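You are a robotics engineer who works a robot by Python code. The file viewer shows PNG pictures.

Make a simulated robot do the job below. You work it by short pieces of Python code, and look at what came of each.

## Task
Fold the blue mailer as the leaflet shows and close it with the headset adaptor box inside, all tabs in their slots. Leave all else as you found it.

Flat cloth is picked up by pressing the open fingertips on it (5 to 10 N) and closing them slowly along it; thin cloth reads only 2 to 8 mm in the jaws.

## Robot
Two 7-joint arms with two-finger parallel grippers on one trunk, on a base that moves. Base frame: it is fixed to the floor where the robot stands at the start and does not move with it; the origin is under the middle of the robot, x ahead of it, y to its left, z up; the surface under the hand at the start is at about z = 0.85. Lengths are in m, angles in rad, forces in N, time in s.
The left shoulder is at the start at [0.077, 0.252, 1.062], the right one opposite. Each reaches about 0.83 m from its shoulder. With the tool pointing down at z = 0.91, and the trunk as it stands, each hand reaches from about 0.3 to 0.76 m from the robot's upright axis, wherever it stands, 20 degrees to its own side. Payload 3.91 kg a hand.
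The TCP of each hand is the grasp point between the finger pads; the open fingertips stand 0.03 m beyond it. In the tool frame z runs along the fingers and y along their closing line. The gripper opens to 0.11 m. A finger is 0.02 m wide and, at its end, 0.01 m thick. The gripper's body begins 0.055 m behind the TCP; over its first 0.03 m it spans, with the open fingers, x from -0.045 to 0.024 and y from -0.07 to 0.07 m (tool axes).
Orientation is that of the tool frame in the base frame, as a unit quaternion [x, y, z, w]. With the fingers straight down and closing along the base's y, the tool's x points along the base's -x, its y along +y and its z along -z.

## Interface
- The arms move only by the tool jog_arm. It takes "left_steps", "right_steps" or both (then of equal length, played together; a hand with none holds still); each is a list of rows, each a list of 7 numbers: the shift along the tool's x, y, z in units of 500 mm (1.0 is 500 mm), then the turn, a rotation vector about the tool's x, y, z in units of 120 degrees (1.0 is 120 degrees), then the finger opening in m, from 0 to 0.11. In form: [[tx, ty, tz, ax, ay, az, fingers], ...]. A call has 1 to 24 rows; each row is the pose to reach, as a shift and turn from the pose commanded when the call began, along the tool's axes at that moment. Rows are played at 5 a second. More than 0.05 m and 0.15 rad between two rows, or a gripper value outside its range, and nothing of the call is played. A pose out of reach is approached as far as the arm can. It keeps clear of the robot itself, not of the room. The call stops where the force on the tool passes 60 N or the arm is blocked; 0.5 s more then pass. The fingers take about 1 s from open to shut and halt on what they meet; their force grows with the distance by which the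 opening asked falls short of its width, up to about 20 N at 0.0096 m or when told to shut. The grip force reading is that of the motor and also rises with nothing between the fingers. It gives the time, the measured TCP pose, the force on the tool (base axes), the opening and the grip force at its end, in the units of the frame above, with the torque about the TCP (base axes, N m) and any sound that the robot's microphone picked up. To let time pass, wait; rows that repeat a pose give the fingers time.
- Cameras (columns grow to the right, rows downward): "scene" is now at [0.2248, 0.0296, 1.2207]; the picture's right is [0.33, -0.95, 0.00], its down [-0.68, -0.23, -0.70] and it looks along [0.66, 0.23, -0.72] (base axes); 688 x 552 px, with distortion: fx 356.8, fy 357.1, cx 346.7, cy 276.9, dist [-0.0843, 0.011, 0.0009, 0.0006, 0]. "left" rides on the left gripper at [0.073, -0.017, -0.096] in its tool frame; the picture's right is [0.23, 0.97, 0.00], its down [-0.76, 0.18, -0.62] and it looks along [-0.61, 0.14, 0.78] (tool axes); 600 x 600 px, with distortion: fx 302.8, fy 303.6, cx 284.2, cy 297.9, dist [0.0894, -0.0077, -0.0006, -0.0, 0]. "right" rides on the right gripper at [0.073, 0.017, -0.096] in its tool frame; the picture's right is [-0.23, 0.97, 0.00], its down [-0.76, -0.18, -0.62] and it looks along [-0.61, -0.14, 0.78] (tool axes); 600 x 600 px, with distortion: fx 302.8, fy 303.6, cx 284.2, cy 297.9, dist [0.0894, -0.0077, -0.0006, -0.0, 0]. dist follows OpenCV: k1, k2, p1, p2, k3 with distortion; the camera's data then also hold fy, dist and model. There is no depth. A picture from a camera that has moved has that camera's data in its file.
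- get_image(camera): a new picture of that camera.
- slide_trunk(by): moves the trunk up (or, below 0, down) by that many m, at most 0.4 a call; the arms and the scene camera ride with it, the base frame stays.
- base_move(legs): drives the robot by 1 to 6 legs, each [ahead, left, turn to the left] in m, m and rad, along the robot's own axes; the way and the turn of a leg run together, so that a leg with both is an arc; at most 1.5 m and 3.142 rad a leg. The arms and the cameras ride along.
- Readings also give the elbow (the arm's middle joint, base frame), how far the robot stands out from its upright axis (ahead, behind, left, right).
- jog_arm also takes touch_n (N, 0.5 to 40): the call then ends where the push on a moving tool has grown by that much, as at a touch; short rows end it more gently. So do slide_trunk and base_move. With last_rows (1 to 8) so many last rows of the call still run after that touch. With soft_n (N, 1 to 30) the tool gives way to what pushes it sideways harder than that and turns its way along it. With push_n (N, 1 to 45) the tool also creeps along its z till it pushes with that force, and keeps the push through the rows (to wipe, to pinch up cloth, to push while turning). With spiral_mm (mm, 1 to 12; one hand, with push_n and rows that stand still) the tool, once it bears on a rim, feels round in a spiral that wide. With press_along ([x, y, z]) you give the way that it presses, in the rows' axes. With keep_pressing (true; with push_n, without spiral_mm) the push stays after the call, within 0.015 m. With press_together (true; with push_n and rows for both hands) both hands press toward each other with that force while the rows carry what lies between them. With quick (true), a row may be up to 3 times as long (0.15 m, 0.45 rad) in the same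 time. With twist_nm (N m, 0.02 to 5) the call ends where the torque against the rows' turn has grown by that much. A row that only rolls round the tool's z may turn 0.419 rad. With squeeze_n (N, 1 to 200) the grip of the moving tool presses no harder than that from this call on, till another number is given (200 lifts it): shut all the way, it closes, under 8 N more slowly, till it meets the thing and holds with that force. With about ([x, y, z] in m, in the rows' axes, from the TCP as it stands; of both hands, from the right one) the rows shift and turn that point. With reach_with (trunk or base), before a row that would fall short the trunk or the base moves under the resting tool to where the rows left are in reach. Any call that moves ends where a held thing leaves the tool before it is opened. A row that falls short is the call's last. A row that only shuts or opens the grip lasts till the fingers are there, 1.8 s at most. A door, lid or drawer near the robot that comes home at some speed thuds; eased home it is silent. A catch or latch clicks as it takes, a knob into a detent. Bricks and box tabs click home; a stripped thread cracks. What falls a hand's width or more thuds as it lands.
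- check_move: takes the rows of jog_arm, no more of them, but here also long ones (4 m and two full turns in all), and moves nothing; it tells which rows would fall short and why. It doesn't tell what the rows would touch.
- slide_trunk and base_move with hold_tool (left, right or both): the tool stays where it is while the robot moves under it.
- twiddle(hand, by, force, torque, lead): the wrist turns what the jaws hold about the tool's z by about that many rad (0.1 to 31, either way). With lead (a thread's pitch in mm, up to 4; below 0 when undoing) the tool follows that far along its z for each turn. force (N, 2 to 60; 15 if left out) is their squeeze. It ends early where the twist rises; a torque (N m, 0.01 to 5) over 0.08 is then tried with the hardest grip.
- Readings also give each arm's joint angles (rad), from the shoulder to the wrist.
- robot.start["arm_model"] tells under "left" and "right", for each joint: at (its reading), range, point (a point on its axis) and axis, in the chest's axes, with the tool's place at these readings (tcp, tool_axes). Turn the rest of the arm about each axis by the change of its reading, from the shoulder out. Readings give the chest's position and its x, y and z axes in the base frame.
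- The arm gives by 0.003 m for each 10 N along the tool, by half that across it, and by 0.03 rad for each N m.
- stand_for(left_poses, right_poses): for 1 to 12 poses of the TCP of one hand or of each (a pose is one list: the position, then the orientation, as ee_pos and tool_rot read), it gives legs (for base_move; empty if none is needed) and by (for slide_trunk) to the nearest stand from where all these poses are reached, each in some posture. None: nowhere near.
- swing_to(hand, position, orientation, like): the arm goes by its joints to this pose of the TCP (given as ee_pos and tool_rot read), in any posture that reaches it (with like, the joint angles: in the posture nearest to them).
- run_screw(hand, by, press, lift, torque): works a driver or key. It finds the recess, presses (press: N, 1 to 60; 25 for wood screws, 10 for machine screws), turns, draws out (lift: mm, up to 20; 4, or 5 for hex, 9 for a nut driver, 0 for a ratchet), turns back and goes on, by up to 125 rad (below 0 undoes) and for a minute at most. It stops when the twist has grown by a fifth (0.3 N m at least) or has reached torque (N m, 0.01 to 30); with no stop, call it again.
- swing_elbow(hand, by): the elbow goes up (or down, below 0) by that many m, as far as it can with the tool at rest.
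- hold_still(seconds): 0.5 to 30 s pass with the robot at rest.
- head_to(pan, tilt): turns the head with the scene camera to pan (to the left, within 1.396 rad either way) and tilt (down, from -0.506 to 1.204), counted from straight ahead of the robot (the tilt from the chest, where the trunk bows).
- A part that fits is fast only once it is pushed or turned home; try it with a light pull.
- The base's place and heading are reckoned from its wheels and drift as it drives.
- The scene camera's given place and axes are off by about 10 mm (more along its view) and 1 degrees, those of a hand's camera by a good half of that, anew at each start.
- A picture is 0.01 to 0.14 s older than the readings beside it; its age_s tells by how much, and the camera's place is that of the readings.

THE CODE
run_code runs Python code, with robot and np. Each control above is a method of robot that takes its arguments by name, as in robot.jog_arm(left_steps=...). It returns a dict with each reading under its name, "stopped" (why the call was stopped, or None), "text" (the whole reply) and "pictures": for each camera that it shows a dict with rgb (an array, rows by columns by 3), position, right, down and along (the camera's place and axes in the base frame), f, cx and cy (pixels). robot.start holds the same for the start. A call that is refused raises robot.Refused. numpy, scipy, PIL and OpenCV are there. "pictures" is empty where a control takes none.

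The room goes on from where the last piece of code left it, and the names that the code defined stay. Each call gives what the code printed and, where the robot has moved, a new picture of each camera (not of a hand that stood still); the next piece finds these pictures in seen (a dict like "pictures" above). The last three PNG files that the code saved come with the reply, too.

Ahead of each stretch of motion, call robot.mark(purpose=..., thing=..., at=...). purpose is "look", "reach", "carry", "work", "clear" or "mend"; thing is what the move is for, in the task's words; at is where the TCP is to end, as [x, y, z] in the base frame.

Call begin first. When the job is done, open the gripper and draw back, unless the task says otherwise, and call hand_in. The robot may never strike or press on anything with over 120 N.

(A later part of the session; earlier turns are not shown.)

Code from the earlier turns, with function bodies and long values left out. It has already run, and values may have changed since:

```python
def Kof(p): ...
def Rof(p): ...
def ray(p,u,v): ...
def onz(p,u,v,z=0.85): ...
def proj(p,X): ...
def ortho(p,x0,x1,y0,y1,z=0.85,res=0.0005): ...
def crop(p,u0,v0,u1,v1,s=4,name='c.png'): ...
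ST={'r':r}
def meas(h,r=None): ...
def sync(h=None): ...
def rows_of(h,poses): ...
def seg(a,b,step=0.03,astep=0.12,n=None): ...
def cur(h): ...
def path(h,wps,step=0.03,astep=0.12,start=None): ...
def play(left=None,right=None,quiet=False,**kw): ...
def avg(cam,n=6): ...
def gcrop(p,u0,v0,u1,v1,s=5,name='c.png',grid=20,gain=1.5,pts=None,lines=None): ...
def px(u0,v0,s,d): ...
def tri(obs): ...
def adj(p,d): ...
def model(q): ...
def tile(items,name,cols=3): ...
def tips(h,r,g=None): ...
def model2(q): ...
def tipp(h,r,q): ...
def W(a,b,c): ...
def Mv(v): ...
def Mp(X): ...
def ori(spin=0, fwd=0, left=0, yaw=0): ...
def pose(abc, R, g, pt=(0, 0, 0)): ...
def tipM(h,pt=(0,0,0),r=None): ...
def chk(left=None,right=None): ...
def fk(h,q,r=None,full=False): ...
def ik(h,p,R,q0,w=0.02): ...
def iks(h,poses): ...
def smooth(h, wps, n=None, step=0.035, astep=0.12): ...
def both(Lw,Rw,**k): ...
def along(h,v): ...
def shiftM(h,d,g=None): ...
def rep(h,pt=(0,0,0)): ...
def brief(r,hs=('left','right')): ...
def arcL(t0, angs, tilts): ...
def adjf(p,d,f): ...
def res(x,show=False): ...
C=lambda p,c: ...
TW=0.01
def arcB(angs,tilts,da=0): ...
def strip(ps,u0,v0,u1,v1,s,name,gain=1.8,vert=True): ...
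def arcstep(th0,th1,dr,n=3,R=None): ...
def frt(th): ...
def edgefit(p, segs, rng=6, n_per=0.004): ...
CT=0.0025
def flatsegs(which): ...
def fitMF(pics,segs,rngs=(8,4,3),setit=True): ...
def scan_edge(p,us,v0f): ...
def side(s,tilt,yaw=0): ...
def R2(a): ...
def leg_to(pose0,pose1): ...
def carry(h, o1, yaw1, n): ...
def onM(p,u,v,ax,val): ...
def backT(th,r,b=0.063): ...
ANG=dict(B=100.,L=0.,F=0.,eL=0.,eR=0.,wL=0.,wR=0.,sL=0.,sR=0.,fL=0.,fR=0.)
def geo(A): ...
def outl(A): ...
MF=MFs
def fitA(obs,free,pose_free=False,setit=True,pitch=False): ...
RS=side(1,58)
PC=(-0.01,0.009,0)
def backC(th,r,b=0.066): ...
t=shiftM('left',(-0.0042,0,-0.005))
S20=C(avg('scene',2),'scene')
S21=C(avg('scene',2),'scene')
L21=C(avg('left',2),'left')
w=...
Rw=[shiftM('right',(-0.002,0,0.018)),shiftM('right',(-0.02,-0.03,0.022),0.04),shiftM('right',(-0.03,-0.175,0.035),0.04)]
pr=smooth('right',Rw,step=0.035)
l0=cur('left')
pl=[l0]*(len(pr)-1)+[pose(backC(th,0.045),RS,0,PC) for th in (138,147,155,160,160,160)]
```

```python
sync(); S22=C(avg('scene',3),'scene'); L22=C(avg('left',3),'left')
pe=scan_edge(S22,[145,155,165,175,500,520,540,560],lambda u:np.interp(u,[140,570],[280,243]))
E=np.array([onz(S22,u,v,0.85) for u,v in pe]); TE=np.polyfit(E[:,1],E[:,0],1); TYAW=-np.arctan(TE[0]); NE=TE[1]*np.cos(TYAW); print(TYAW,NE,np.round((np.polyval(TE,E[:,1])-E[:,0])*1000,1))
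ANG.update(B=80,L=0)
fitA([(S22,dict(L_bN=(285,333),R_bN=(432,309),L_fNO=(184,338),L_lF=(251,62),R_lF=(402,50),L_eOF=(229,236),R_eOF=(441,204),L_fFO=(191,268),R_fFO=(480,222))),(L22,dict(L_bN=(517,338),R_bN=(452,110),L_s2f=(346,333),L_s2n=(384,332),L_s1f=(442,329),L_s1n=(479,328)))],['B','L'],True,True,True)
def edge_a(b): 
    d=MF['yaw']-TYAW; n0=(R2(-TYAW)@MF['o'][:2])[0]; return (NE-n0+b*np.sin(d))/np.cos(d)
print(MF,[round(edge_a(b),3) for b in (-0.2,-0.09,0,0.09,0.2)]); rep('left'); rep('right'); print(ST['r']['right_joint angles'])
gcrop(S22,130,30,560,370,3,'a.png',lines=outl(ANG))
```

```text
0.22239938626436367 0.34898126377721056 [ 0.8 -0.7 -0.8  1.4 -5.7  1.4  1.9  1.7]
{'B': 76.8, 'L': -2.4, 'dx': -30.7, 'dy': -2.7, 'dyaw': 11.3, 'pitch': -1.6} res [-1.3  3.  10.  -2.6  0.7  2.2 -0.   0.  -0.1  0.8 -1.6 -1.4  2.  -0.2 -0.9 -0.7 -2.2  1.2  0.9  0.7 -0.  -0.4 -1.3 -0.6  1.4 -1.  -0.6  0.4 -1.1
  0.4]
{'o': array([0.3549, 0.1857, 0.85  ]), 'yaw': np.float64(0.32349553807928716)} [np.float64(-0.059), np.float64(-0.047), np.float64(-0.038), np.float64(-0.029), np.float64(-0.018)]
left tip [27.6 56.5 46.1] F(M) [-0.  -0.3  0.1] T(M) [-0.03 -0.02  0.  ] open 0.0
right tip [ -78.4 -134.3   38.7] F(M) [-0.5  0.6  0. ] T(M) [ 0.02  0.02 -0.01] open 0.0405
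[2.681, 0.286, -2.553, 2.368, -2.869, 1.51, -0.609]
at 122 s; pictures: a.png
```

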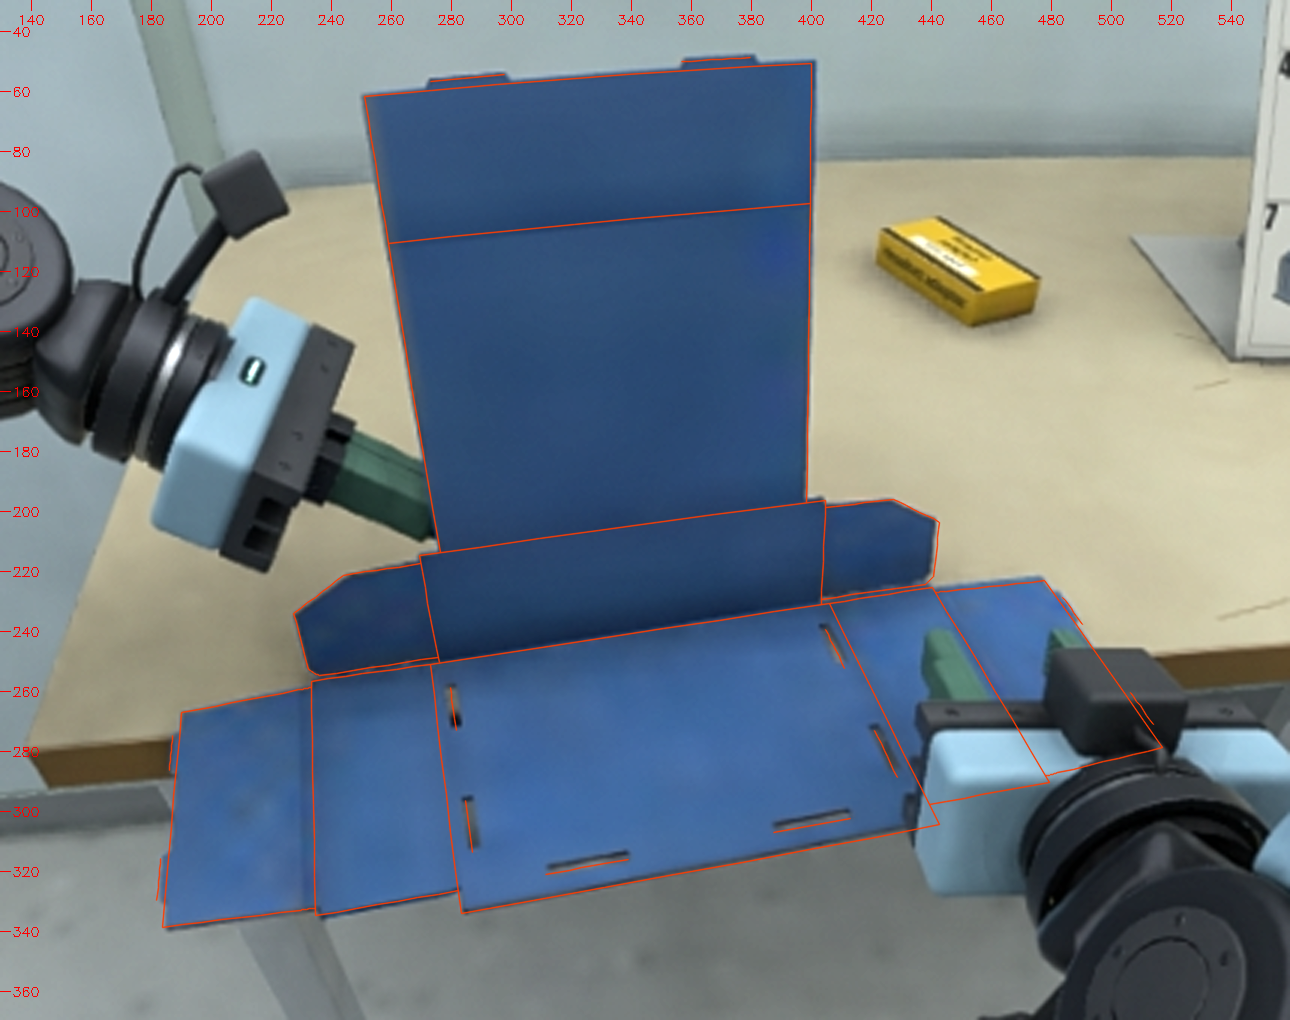

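```python
def chk(left=None,right=None):
    ok=True; n=max(len(left or []),len(right or []))
    pad=lambda P:list(P)+[P[-1]]*(n-len(P)); idx=sorted(set(np.linspace(0,n-1,min(n,24)).round().astype(int))) if n>1 else [0]
    a={h+'_steps':rows_of(h,[pad(P)[i] for i in idx]) for h,P in (('left',left),('right',right)) if P}
    t=robot.check_move(**a)['text']; ok=t.startswith('every row is in reach')
    if not ok: print('CHECK:',t)
    return ok
def go(left=None,right=None,**kw):
    assert chk(left,right),'not played'
    r=play(left=left,right=right,**kw)
    if 'out of reach' in r['text'] or 'fell short' in r['text']: sync(); raise RuntimeError('fell short')
    return r
def press(h,N,n=3):
    r=play(**{h:[cur(h)]*n},push_n=N,press_along=along(h,(0,0,-1)),keep_pressing=True); sync(h); return r
sync(); RH=ori(0,38,0,-5); GH=0.09
Rw=[pose((-0.06,-0.08,0.04),ori(0,52,0,-8),0.07,(TW,0,0)),pose((-0.026,-0.015,0.022),RH,GH,(TW,0,0)),pose((-0.024,-0.012,0.008),RH,GH,(TW,0,0))]
Lw=[shiftM('left',(0.04,0.005,-0.003)),shiftM('left',(0.10,0.04,-0.008))]
robot.mark(purpose="mend",thing="blue mailer (back onto the table)",at=list(Rw[-1][0]))
r=go(**both(Lw,Rw,step=0.03)); sync('right'); rep('right',(TW,0,0))
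r=go(right=path('right',[shiftM('right',(0,0,-0.012))],0.003),touch_n=3); rep('right',(TW,0,0))
```

```text
left tip mm [127.4  97.3  39.2] err [-0.3  0.8  1.1] aerr [0. 0. 0.] F [ 0.7 -0.2  0.4] T [ 0.03  0.02 -0.01] open 0.0 gf 15.1
right tip mm [-19.1 -12.9  12. ] err [-2.9 -0.2 -2.2] aerr [-0.001 -0.001  0.001] F [ 0.2 -0.1  1.1] T [-0.01  0.01  0.04] open 0.0898 gf 0.1
  t 124.1 []
right tip [-26.9 -12.2   5.8] F(M) [ 0.2 -0.1  1.1] T(M) [-0.01  0.01  0.04] open 0.0898
right tip mm [-17.5 -12.7   9.1] err [1.5 0.2 9.1] aerr [ 0.001 -0.    -0.002] F [-0.3  0.   0.7] T [-0.01  0.04  0.01] open 0.0898 gf 0.0
  t 125.2 ["stopped in row 3 (right hand): the force on the tool changed by as much as was asked; the commanded pose now lies on the row's line, as far along as the tool got"]
right tip [-25.4 -12.    2.9] F(M) [-0.3  0.   0.7] T(M) [-0.01  0.04  0.01] open 0.0898
at 125 s; pictures: scene, right, left
```

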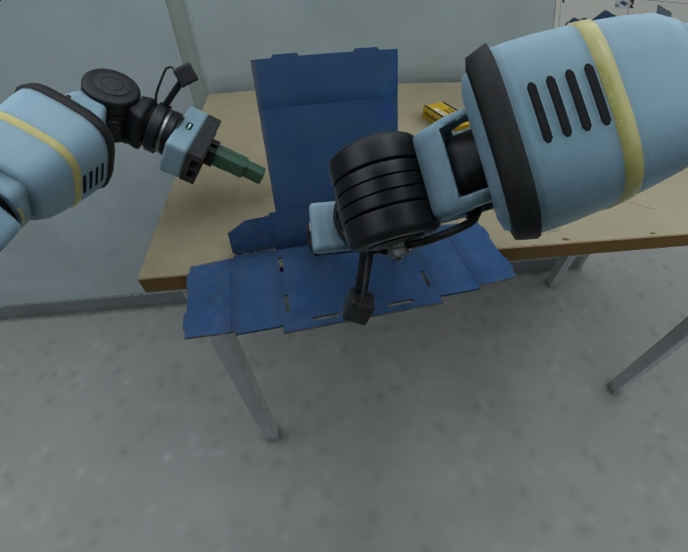

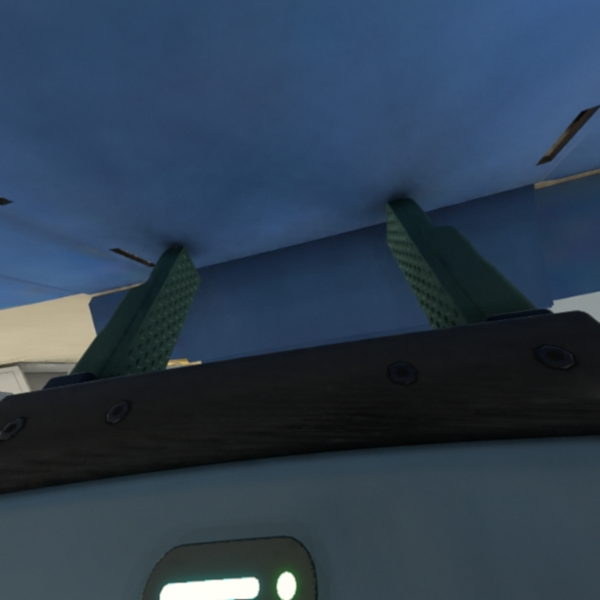

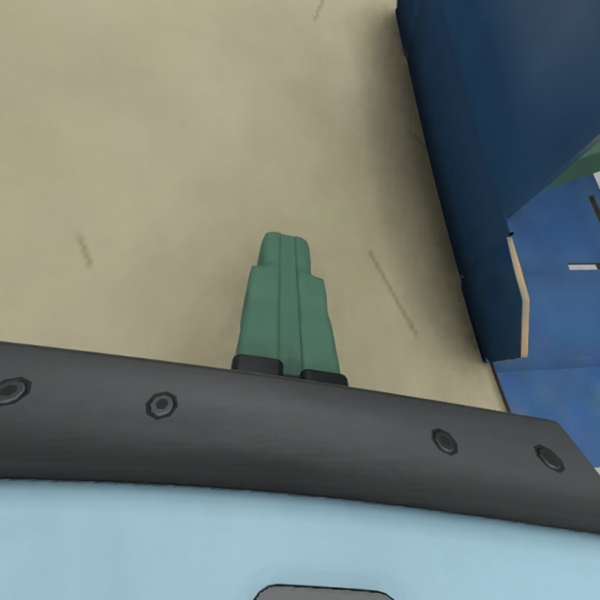

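```python
press('right',12)
o1=np.r_[R2(TYAW)@[0.466,0.10],0.85]; pr=carry('right',o1,0.185,12)
robot.mark(purpose="carry",thing="blue mailer (back onto the table)",at=list(pr[-1][0]))
r=go(right=pr,push_n=12,press_along=along('right',(0,0,-1)),keep_pressing=True); sync('right')
MF=dict(o=o1,yaw=0.185)
S23=C(avg('scene',3),'scene'); L23=C(avg('left',3),'left')
gcrop(S23,150,20,550,330,4,'a.png',lines=outl(ANG))
```

```text
right tip mm [-17.7 -12.7   8.8] err [-0.3 -0.1 -0.5] aerr [ 0.    -0.009  0.001] F [-0.4  0.8 12.8] T [-0.05 -0.16  0.02] open 0.0894 gf 0.2
  t 125.9 []
right tip mm [ 57.7 -21.    8.9] err [-1.3 -0.2  0.2] aerr [0.003 0.001 0.003] F [-3.6  0.6 10. ] T [-0.03  0.01  0.1 ] open 0.0893 gf 0.0
  t 128.7 []
at 129 s; pictures: scene, right, a.png
```

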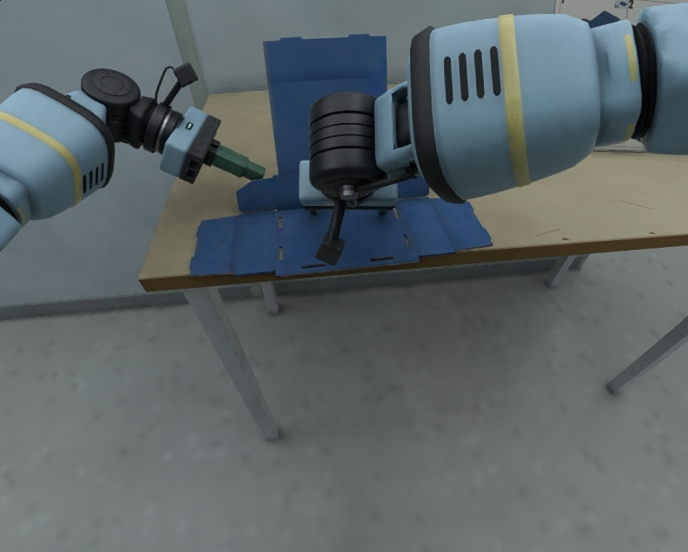

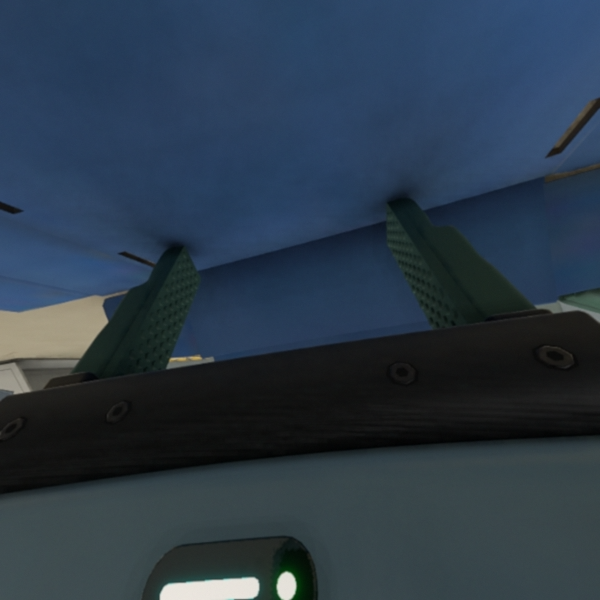

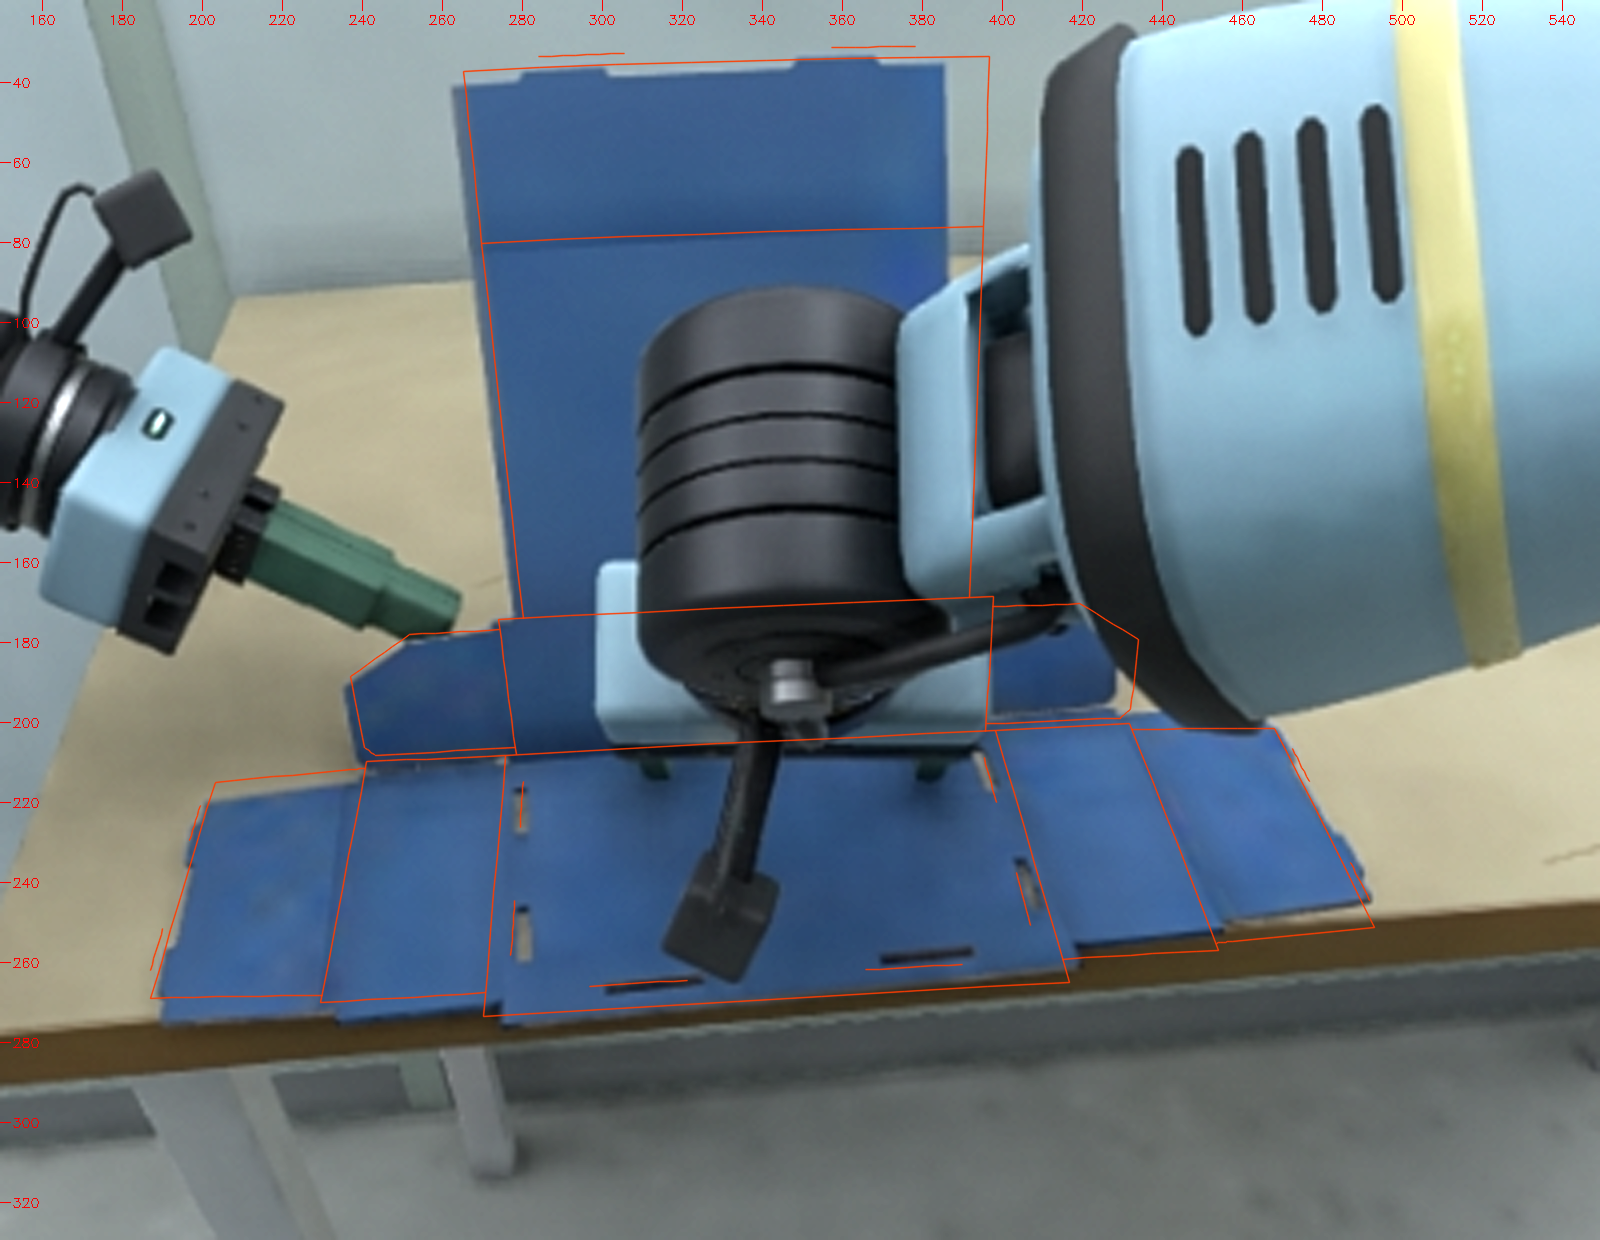

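```python
fitA([(S23,px(150,20,4,dict(L_lF=(453,87),R_lF=(945,63),L_eOF=(345,686),L_fFO=(206,802),L_fNO=(160,1020),L_wNO=(336,1020),L_bN=(503,1025),R_bN=(1081,964),R_wNO=(1223,928),R_fNO=(1372,898),L_s2f=(520,786),L_s1n=(524,963),R_fso=(972,951),L_fso=(607,989))))],['B'],True)
print(MF,[round(edge_a(b),3) for b in (-0.2,-0.09,0,0.09,0.2)])
RS=side(1,58); GH=0.07; RH=ori(0,74,0,-10)
sync()
Rw=[shiftM('right',(-0.004,0,0.02)),pose((-0.07,0,0.022),ori(0,58,0,-8),GH,(TW,0,0)),pose((-0.10,0,0.01),RH,GH,(TW,0,0)),pose((-0.10,0,0.002),RH,GH,(TW,0,0))]
Lw=[pose((0.045,0.09,0.04),RS,0),pose((0.042,0.064,0.04),RS,0)]
robot.mark(purpose="reach",thing="blue mailer (hold its base down, hand low)",at=list(Rw[-1][0]))
r=go(**both(Lw,Rw,step=0.025)); sync('right'); press('right',20,4); rep('right',(TW,0,0))
print(np.round([Mp(p) for p in fk('right',ST['r']['right_joint angles'],full=True)[2]],3)[3:])
```

```text
{'B': 68.4, 'dx': 0.9, 'dy': 2.2, 'dyaw': 3.5, 'pitch': -0.0} res [-0.1 -0.3 -0.2  0.1 -0.4 -0.4 -0.1 -0.3 -0.   0.3 -0.2 -0.5 -0.2 -0.1  0.2  0.2  0.5 -0.2  0.3  0.   0.   0.4  0.  -0.3  0.8  0.2 -0.3  0.1]
{'o': array([0.4334, 0.2025, 0.85  ]), 'yaw': np.float64(0.24526150784452255)} [np.float64(-0.123), np.float64(-0.12), np.float64(-0.118), np.float64(-0.116), np.float64(-0.114)]
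left tip mm [42.  62.5 39.2] err [ 0.  -1.5 -0.8] aerr [-0.001  0.002  0.002] F [-0.3  0.1 -0.1] T [ 0.    0.   -0.02] open 0.0 gf 15.8
right tip mm [-95.9  -0.9  12.1] err [ 1.3 -0.2  0. ] aerr [-0.006 -0.016 -0.005] F [ 0.4  0.4 13.3] T [ 0.09 -0.39 -0.01] open 0.0703 gf 0.1
  t 131.0 []
right tip mm [-95.6  -0.4  12. ] err [ 0.2  0.5 -0.4] aerr [ 0.001 -0.009 -0.   ] F [-1.1  0.3 20.3] T [-0.04 -0.55  0.  ] open 0.0703 gf 0.1
  t 132.0 []
right tip [-98.   -0.    2.3] F(M) [-1.1  0.3 20.3] T(M) [-0.04 -0.55  0.  ] open 0.0703
[[-0.3   -0.19   0.275]
 [-0.282 -0.114  0.209]
 [-0.304  0.037  0.066]
 [-0.252  0.028  0.052]]
at 132 s; pictures: scene, right, left
```

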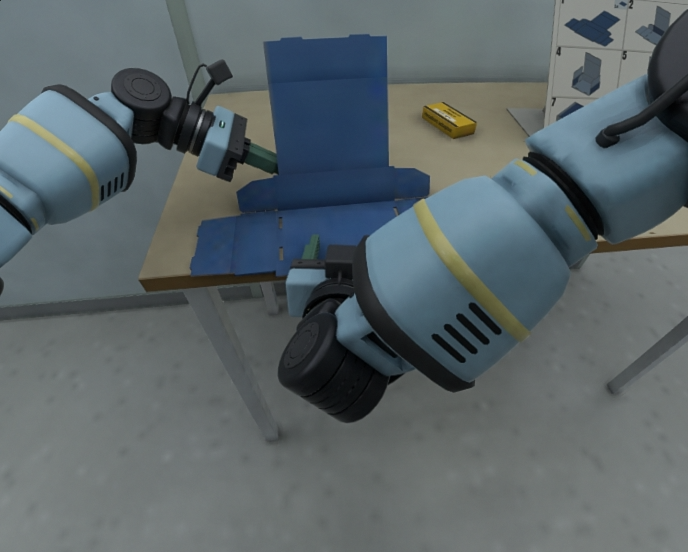

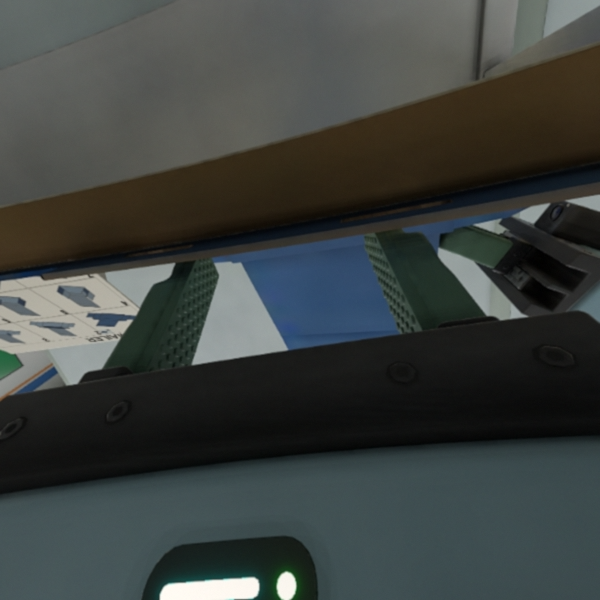

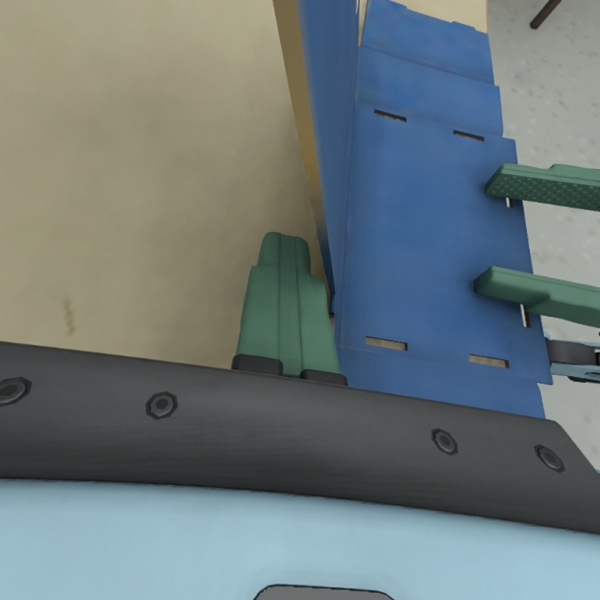

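```python
w=[pose(backT(80,0.052),RS,0),pose(backT(90,0.052),RS,0)]+[pose(backC(th,0.045),RS,0,PC) for th in (105,118,130,142,152,162)]
robot.mark(purpose="work",thing="blue mailer (over-fold the back wall)",at=list(w[-1][0]))
r=go(left=smooth('left',w,step=0.011)+[w[-1]]*2); brief(r,['right'])
S24=C(avg('scene',2),'scene'); gcrop(S24,200,170,500,330,4,'b.png',grid=10)
```

```text
left tip mm [-30.5  61.1  35.6] err [2.2 0.7 7.8] aerr [-0.02  -0.006  0.009] F [ 5.7  0.7 13.5] T [-0.26 -0.02  0.1 ] open 0.0 gf 15.5
  t 134.7 []
right tip mm [-95.6  -0.7  12. ] err [-0.  -0.2  0. ] aerr [-0.001 -0.001 -0.003] F [ 0.4  0.5 20.1] T [ 0.01 -0.56  0.03] open 0.0703 gf 0.1
  t 134.7 []
at 135 s; pictures: scene, left, b.png
```

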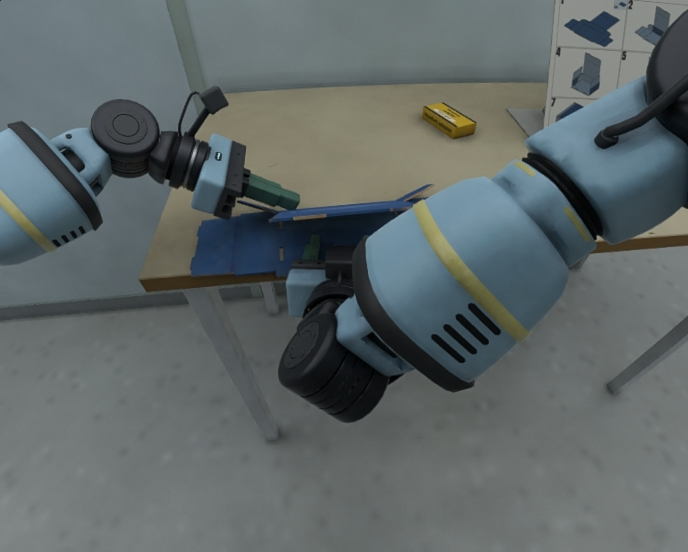

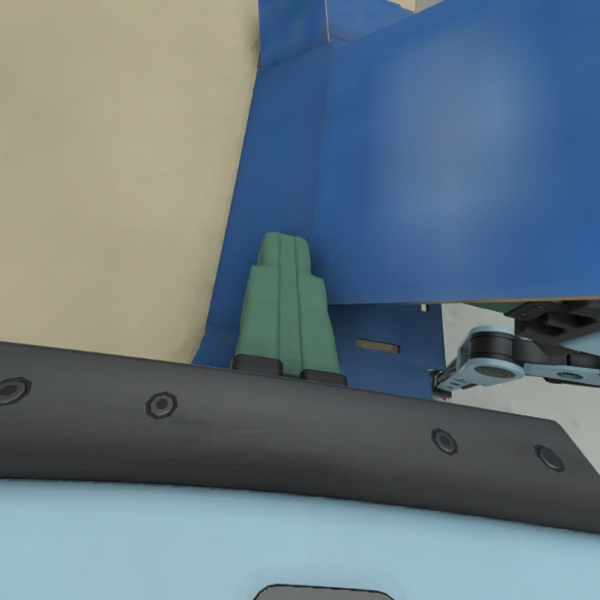

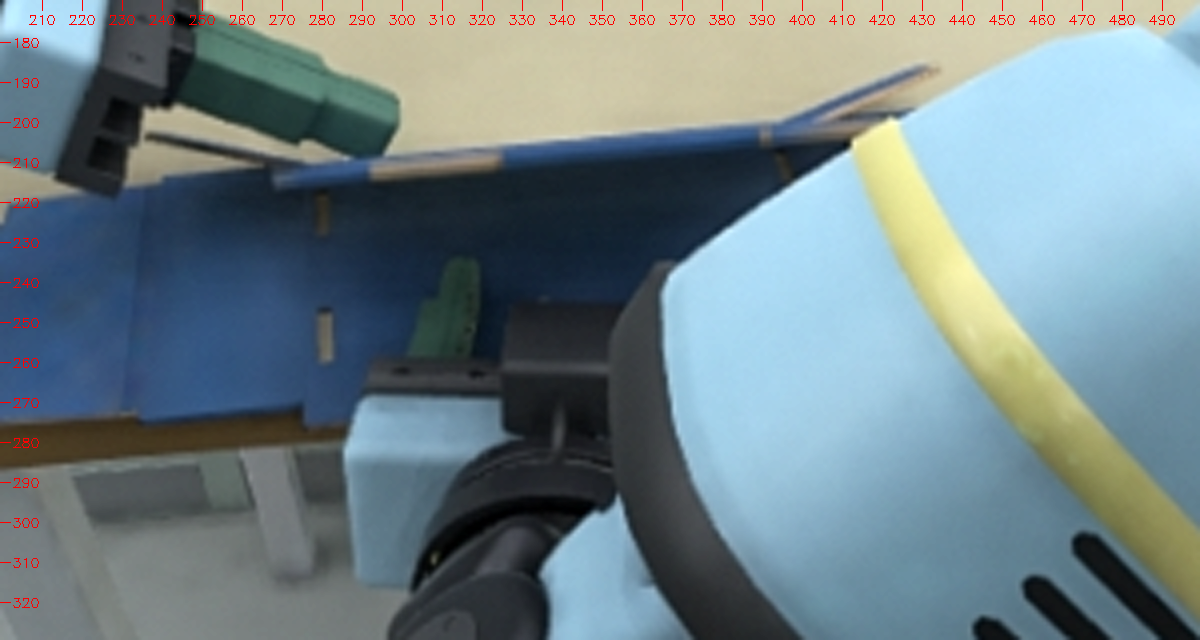

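```python
ANG.update(B=140,L=0); fitA([(S24,dict(L_lF=(268,217)))],['B'],setit=False)
w=[pose(backC(th,0.046),RS,0,PC) for th in (146,135,120,105,88)]+[pose((0.032,0.075,0.04),RS,0),pose((0.036,0.105,0.032),RS,0),pose((0.036,0.126,0.026),RS,0)]
robot.mark(purpose="reach",thing="blue mailer (left ear)",at=list(w[-1][0]))
r=go(left=smooth('left',w,step=0.012))
S25=C(avg('scene',2),'scene'); L25=C(avg('left',2),'left'); ANG.update(B=78); gcrop(S25,180,20,500,290,4,'b.png',grid=20,lines=outl(ANG))
```

```text
{'B': 144.3, 'dx': -0.0, 'dy': 0.0, 'dyaw': -0.0, 'pitch': -0.0} res [ 0.4 -0. ]
left tip mm [ 36.2 124.5  25.8] err [ 0.3 -1.5 -0.3] aerr [-0.002  0.002 -0.002] F [-0.3 -0.9 -0.2] T [-0.01  0.01 -0.01] open 0.0 gf 15.6
  t 139.5 []
at 140 s; pictures: scene, left, b.png
```

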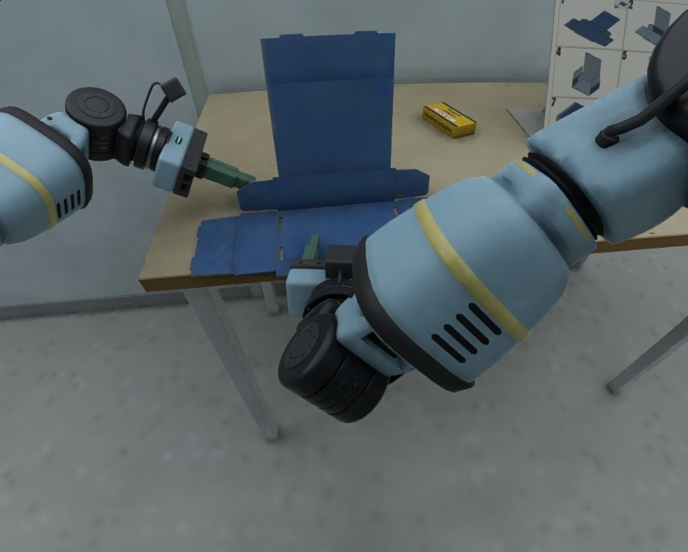

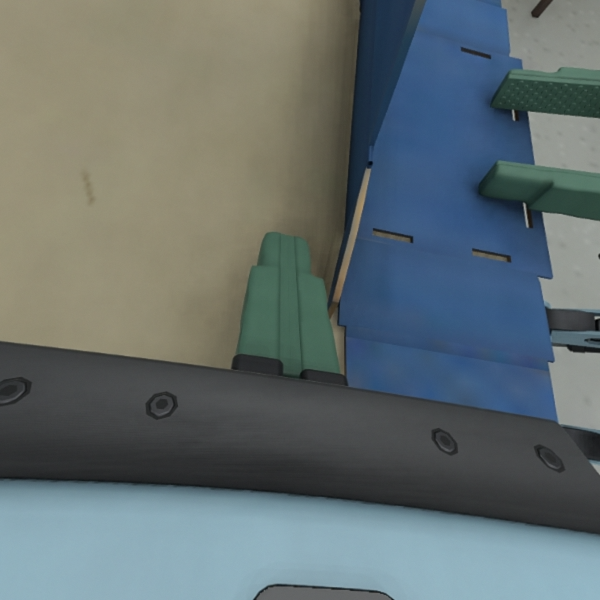

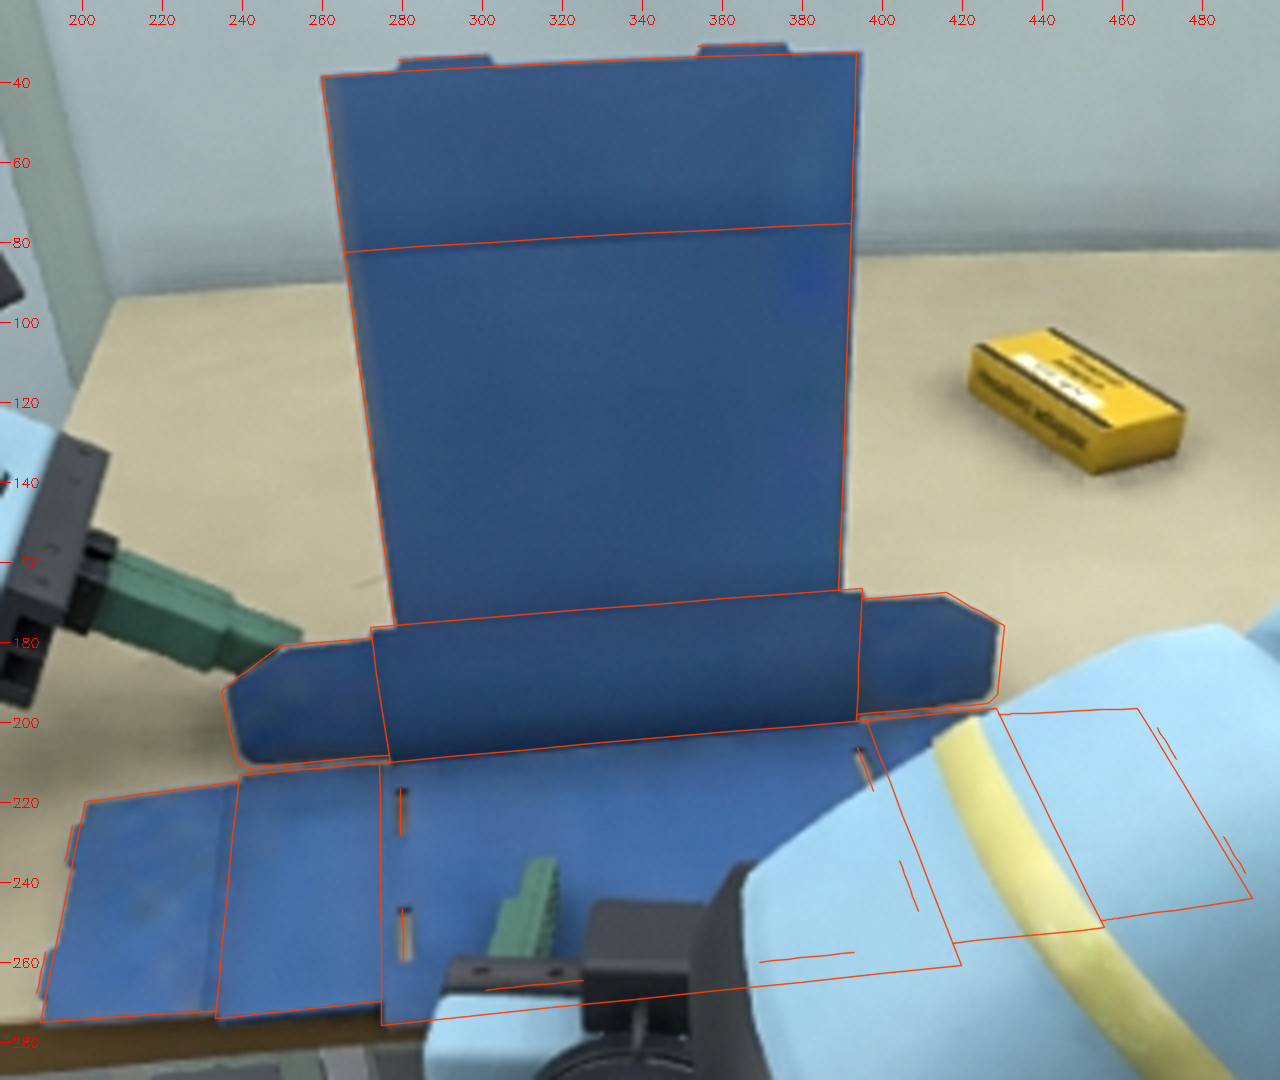

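```python
def earT(s,e,l=0.037,h=0.027,B0=78):
    er=np.radians(e); Bw=np.radians(B0+(10 if e<90 else 14)*np.cos(er))
    eb=np.array([np.cos(Bw),0,np.sin(Bw)]); nb=np.array([-np.sin(Bw),0,np.cos(Bw)]); y=np.array([0,s,0.])
    p=np.array([0,0,CT])+h*eb+y*0.0903+l*(y*np.cos(er)+nb*np.sin(er))+0.0025*(y*np.sin(er)-nb*np.cos(er))
    return p+np.array([0.009*np.tanh((90-e)/25),s*0.0053,-0.006])
w=[pose(earT(1,e),RS,0) for e in (10,30,50,70,90,105,120,132,143)]
print(np.round([earT(1,e) for e in (10,50,90,120,143)],3))
robot.mark(purpose="work",thing="blue mailer (left ear in)",at=list(w[-1][0]))
r=go(left=smooth('left',w,step=0.011)+[w[-1]]*2)
S26=C(avg('scene',2),'scene'); L26=C(avg('left',2),'left'); A=dict(ANG); A.update(eL=143,B=67); gcrop(S26,200,130,400,280,6,'b.png',grid=20,lines=outl(A)[:5],gain=2)
```

```text
[[ 0.006  0.132  0.024]
 [-0.016  0.121  0.026]
 [-0.031  0.098  0.031]
 [-0.03   0.079  0.033]
 [-0.02   0.068  0.031]]
left tip mm [-20.3  67.1  30.5] err [ 0.1 -0.4 -0.5] aerr [-0.003  0.001  0.001] F [-0.3  0.9 -0.3] T [-0.03 -0.02  0.03] open 0.0 gf 16.0
  t 143.1 []
at 143 s; pictures: scene, left, b.png
```

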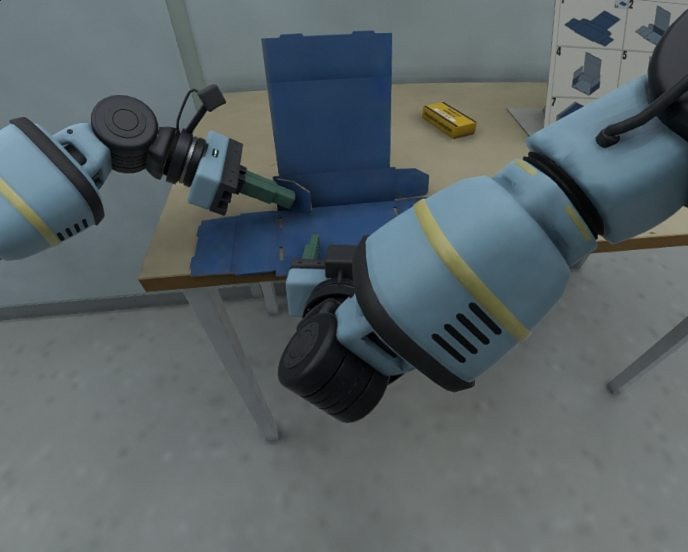

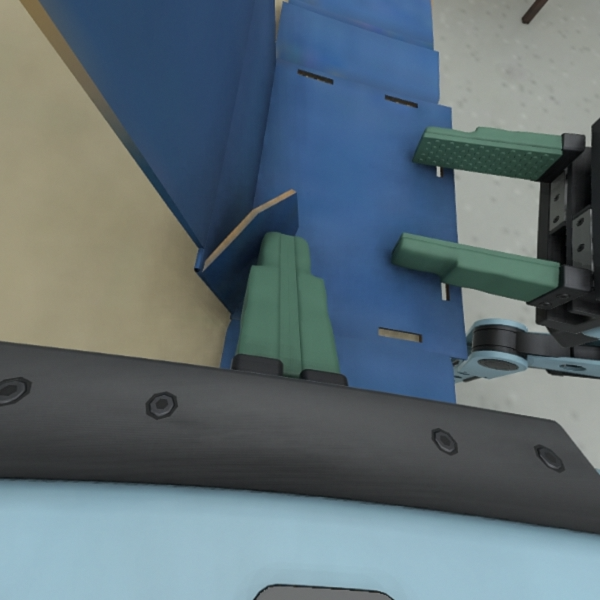

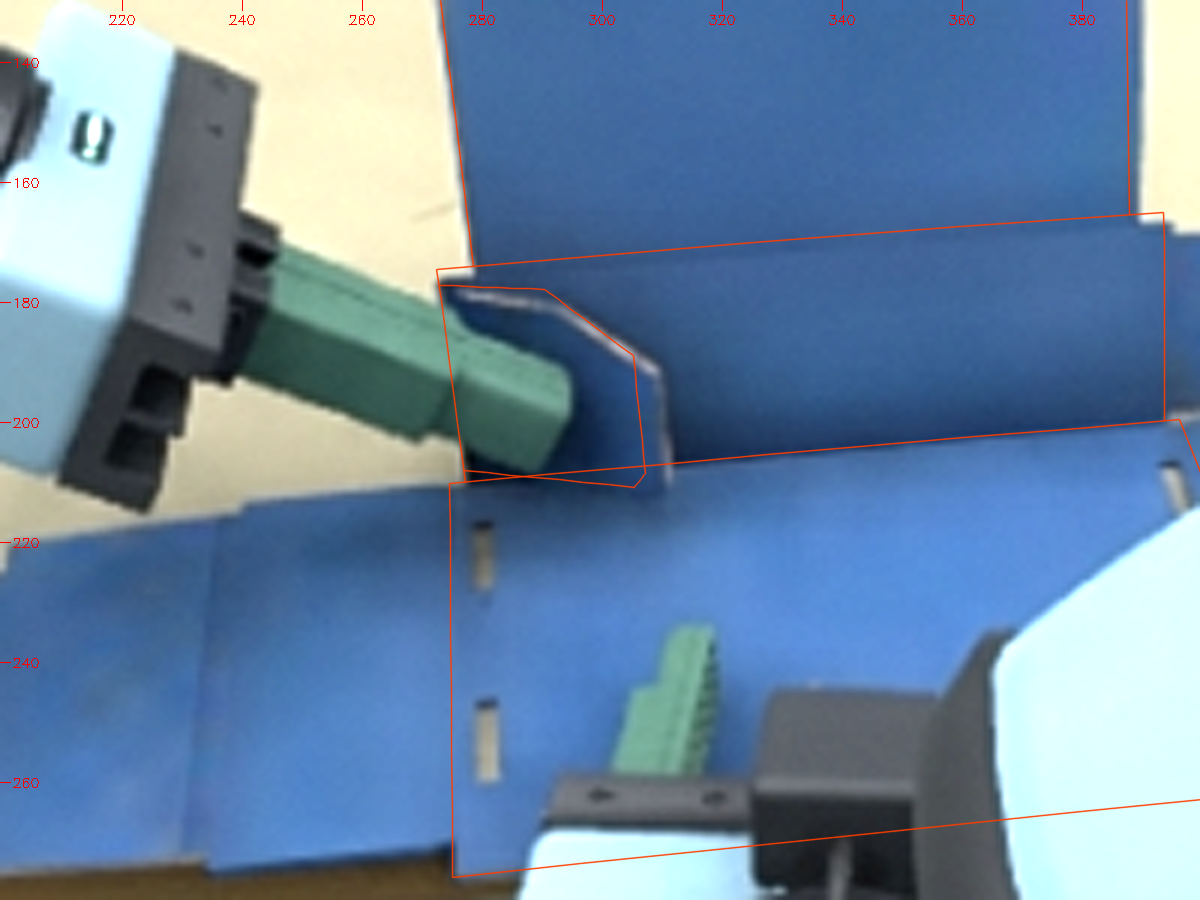

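```python
ANG.update(eL=146,B=74)
fitA([(S26,dict(L_lF=(262.5,38.5),R_lF=(392,33),L_eOF=(309.5,191.5))),(L26,dict(L_eOF=(294,190),L_eC=(254,209),L_sh=(200,268)))],['B','eL'])
w=[pose((-0.032,0.085,0.033),RS,0),pose((-0.045,0.115,0.038),RS,0),pose((-0.055,0.135,0.055),RS,0)]
robot.mark(purpose="clear",thing="blue mailer (left ear)",at=list(w[-1][0]))
r=go(left=smooth('left',w,step=0.014))
S27=C(avg('scene',2),'scene'); L27=C(avg('left',2),'left'); A=dict(ANG); A.update(eL=90,B=76); gcrop(S27,200,130,400,280,6,'b.png',grid=20,lines=outl(A)[:5],gain=2)
```

```text
{'B': 78.6, 'eL': 149.8, 'dx': -0.0, 'dy': 0.0, 'dyaw': 0.0, 'pitch': -0.0} res [-2.8 -0.2  2.2 -0.7 -1.3  1.7 -0.5 -0.3  3.7 -2.2 -1.3 -4.2]
left tip mm [-54.3 133.5  53.5] err [ 0.7 -1.5 -1.5] aerr [0.    0.001 0.002] F [ 0.2 -0.5 -0.4] T [ 0.01 -0.03 -0.02] open 0.0 gf 15.8
  t 145.2 []
at 145 s; pictures: scene, left, b.png
```

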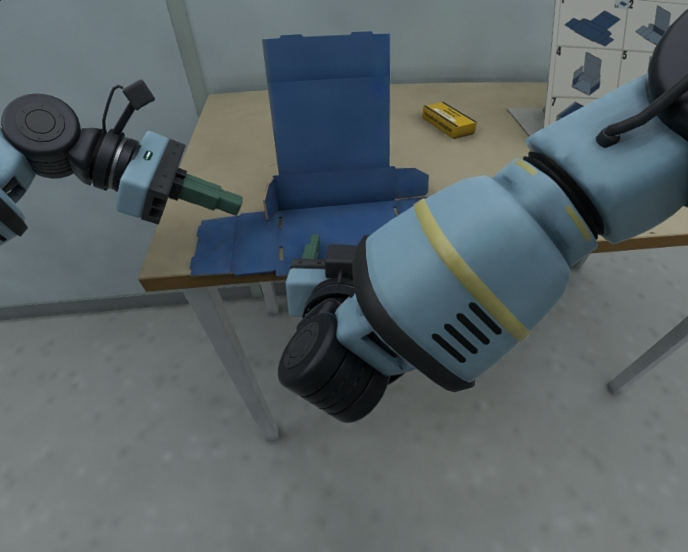

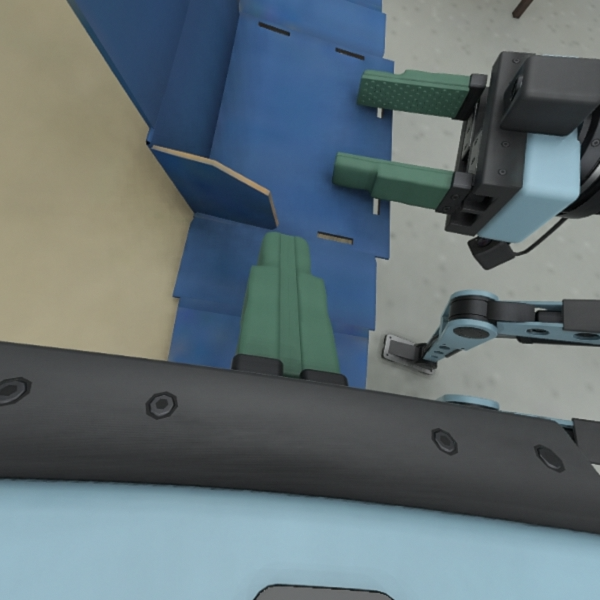

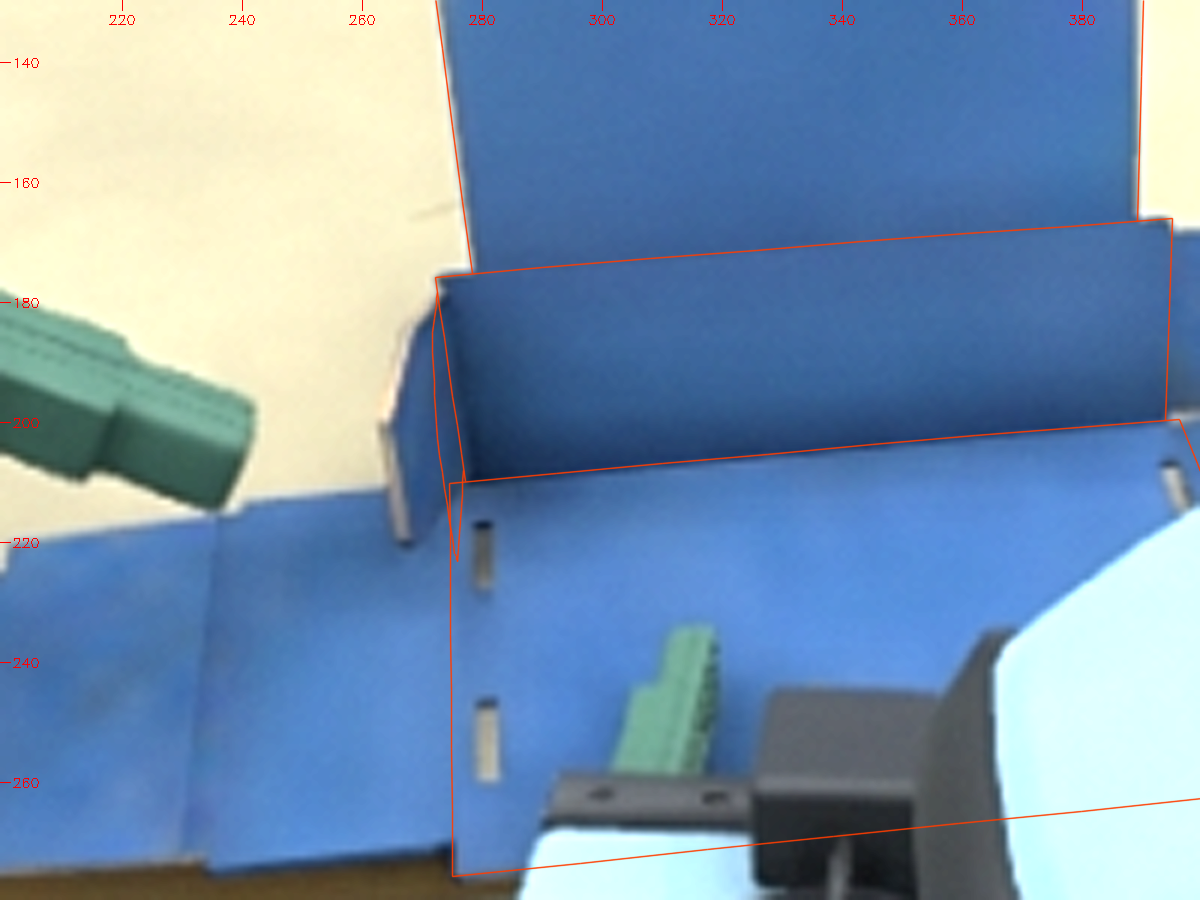

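```python
ANG.update(eL=78,B=73)
fitA([(S27,dict(L_lF=(263,39.5),R_lF=(389.5,33.5),L_eOF=(264.5,200.5),R_eOF=(428,176))),(L27,dict(L_eOF=(271,191),L_eC=(212,159),L_sh=(150,143)))],['B','eL','eR'])
def anvil(s,c=0.002,g=0.11,tilt=60,db=0,a=-0.077):   # hold with the finger on side s just inside that wall
    return pose((a,s*(0.0915-0.018-g/2)+db,c),ori(0,tilt),g,(TW,0,0))
sync(); RR=side(-1,58)
Rw=[shiftM('right',(-0.003,0,0.025)),pose((-0.10,-0.06,0.06),ori(0,45),0.04),pose((-0.05,-0.17,0.085),ori(-45,20,35),0.0),pose((0.02,-0.185,0.06),side(-1,52),0),pose((0.045,-0.16,0.035),RR,0),pose((0.04,-0.128,0.026),RR,0)]
Lw=[pose((-0.075,0.14,0.08),ori(70,10,-48),0.02),pose((-0.10,0.10,0.075),ori(25,35,-18),0.07),pose((-0.09,0.02,0.04),ori(0,54),0.11),anvil(-1,0.012)]
b=both(Lw,Rw); print(len(b['left']),chk(**b))
iks('left',Lw); iks('right',Rw)
```

```text
{'B': 75.4, 'eL': 80.2, 'eR': -6.2, 'dx': -0.0, 'dy': 0.0, 'dyaw': 0.0, 'pitch': -0.0} res [-2.6 -1.5  2.3 -1.4  0.6  2.1  1.  -2.  -4.1  0.   1.8 -0.  -5.1 -5.6]
CHECK: right hand would fall short: row 20, 21, 22, 23, 24 (row 20: the arm is stretched; short by 0.006 m and 0.052 rad; no clear posture reaches the last pose from here; it does with the base 0.1 m ahead and 0.0 to the left; it does with the tool turned by [0.052, -0.279, -0.436] rad about the base axes; with reach_with the robot looks for a place from which the rows are in reach)
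31 False
[ 1.95  0.9  -1.25  1.76  1.83 -0.97  2.18] 0.0 0.0 elbow [0.   0.64 1.02]
[ 2.21  0.66 -1.52  2.07  1.05 -1.34  2.13] 0.0 0.0 elbow [0.06 0.59 1.08]
[ 2.31  0.2  -1.85  1.9   0.74 -1.57  1.92] 0.0 0.0 elbow [0.13 0.45 1.1 ]
[ 2.25  0.07 -1.91  1.74  0.61 -1.56  1.96] 0.0 0.0 elbow [0.14 0.41 1.08]
[ 2.47 -0.01 -2.23  1.97 -2.65  1.63 -0.79] 0.0 0.0 elbow [ 0.18 -0.06  1.14]
[ 2.62  0.41 -2.08  2.02 -2.15  1.08 -1.41] 0.0 0.0 elbow [ 0.17 -0.2   1.19]
[ 2.25  0.79 -1.6   1.47 -1.17  1.01 -1.76] 0.0 0.0 elbow [ 0.15 -0.31  1.08]
[ 2.11  0.24 -1.38  0.19 -0.86  1.64 -1.67] 0.0145 0.069 elbow [ 0.2  -0.14  1.05]
[ 2.04  0.21 -1.33  0.19 -0.81  1.54 -1.69] 0.0267 0.127 elbow [ 0.2  -0.13  1.03]
[ 2.03  0.16 -1.34  0.19 -0.8   1.52 -1.68] 0.0209 0.099 elbow [ 0.2  -0.11  1.02]
at 145 s; pictures: scene
```

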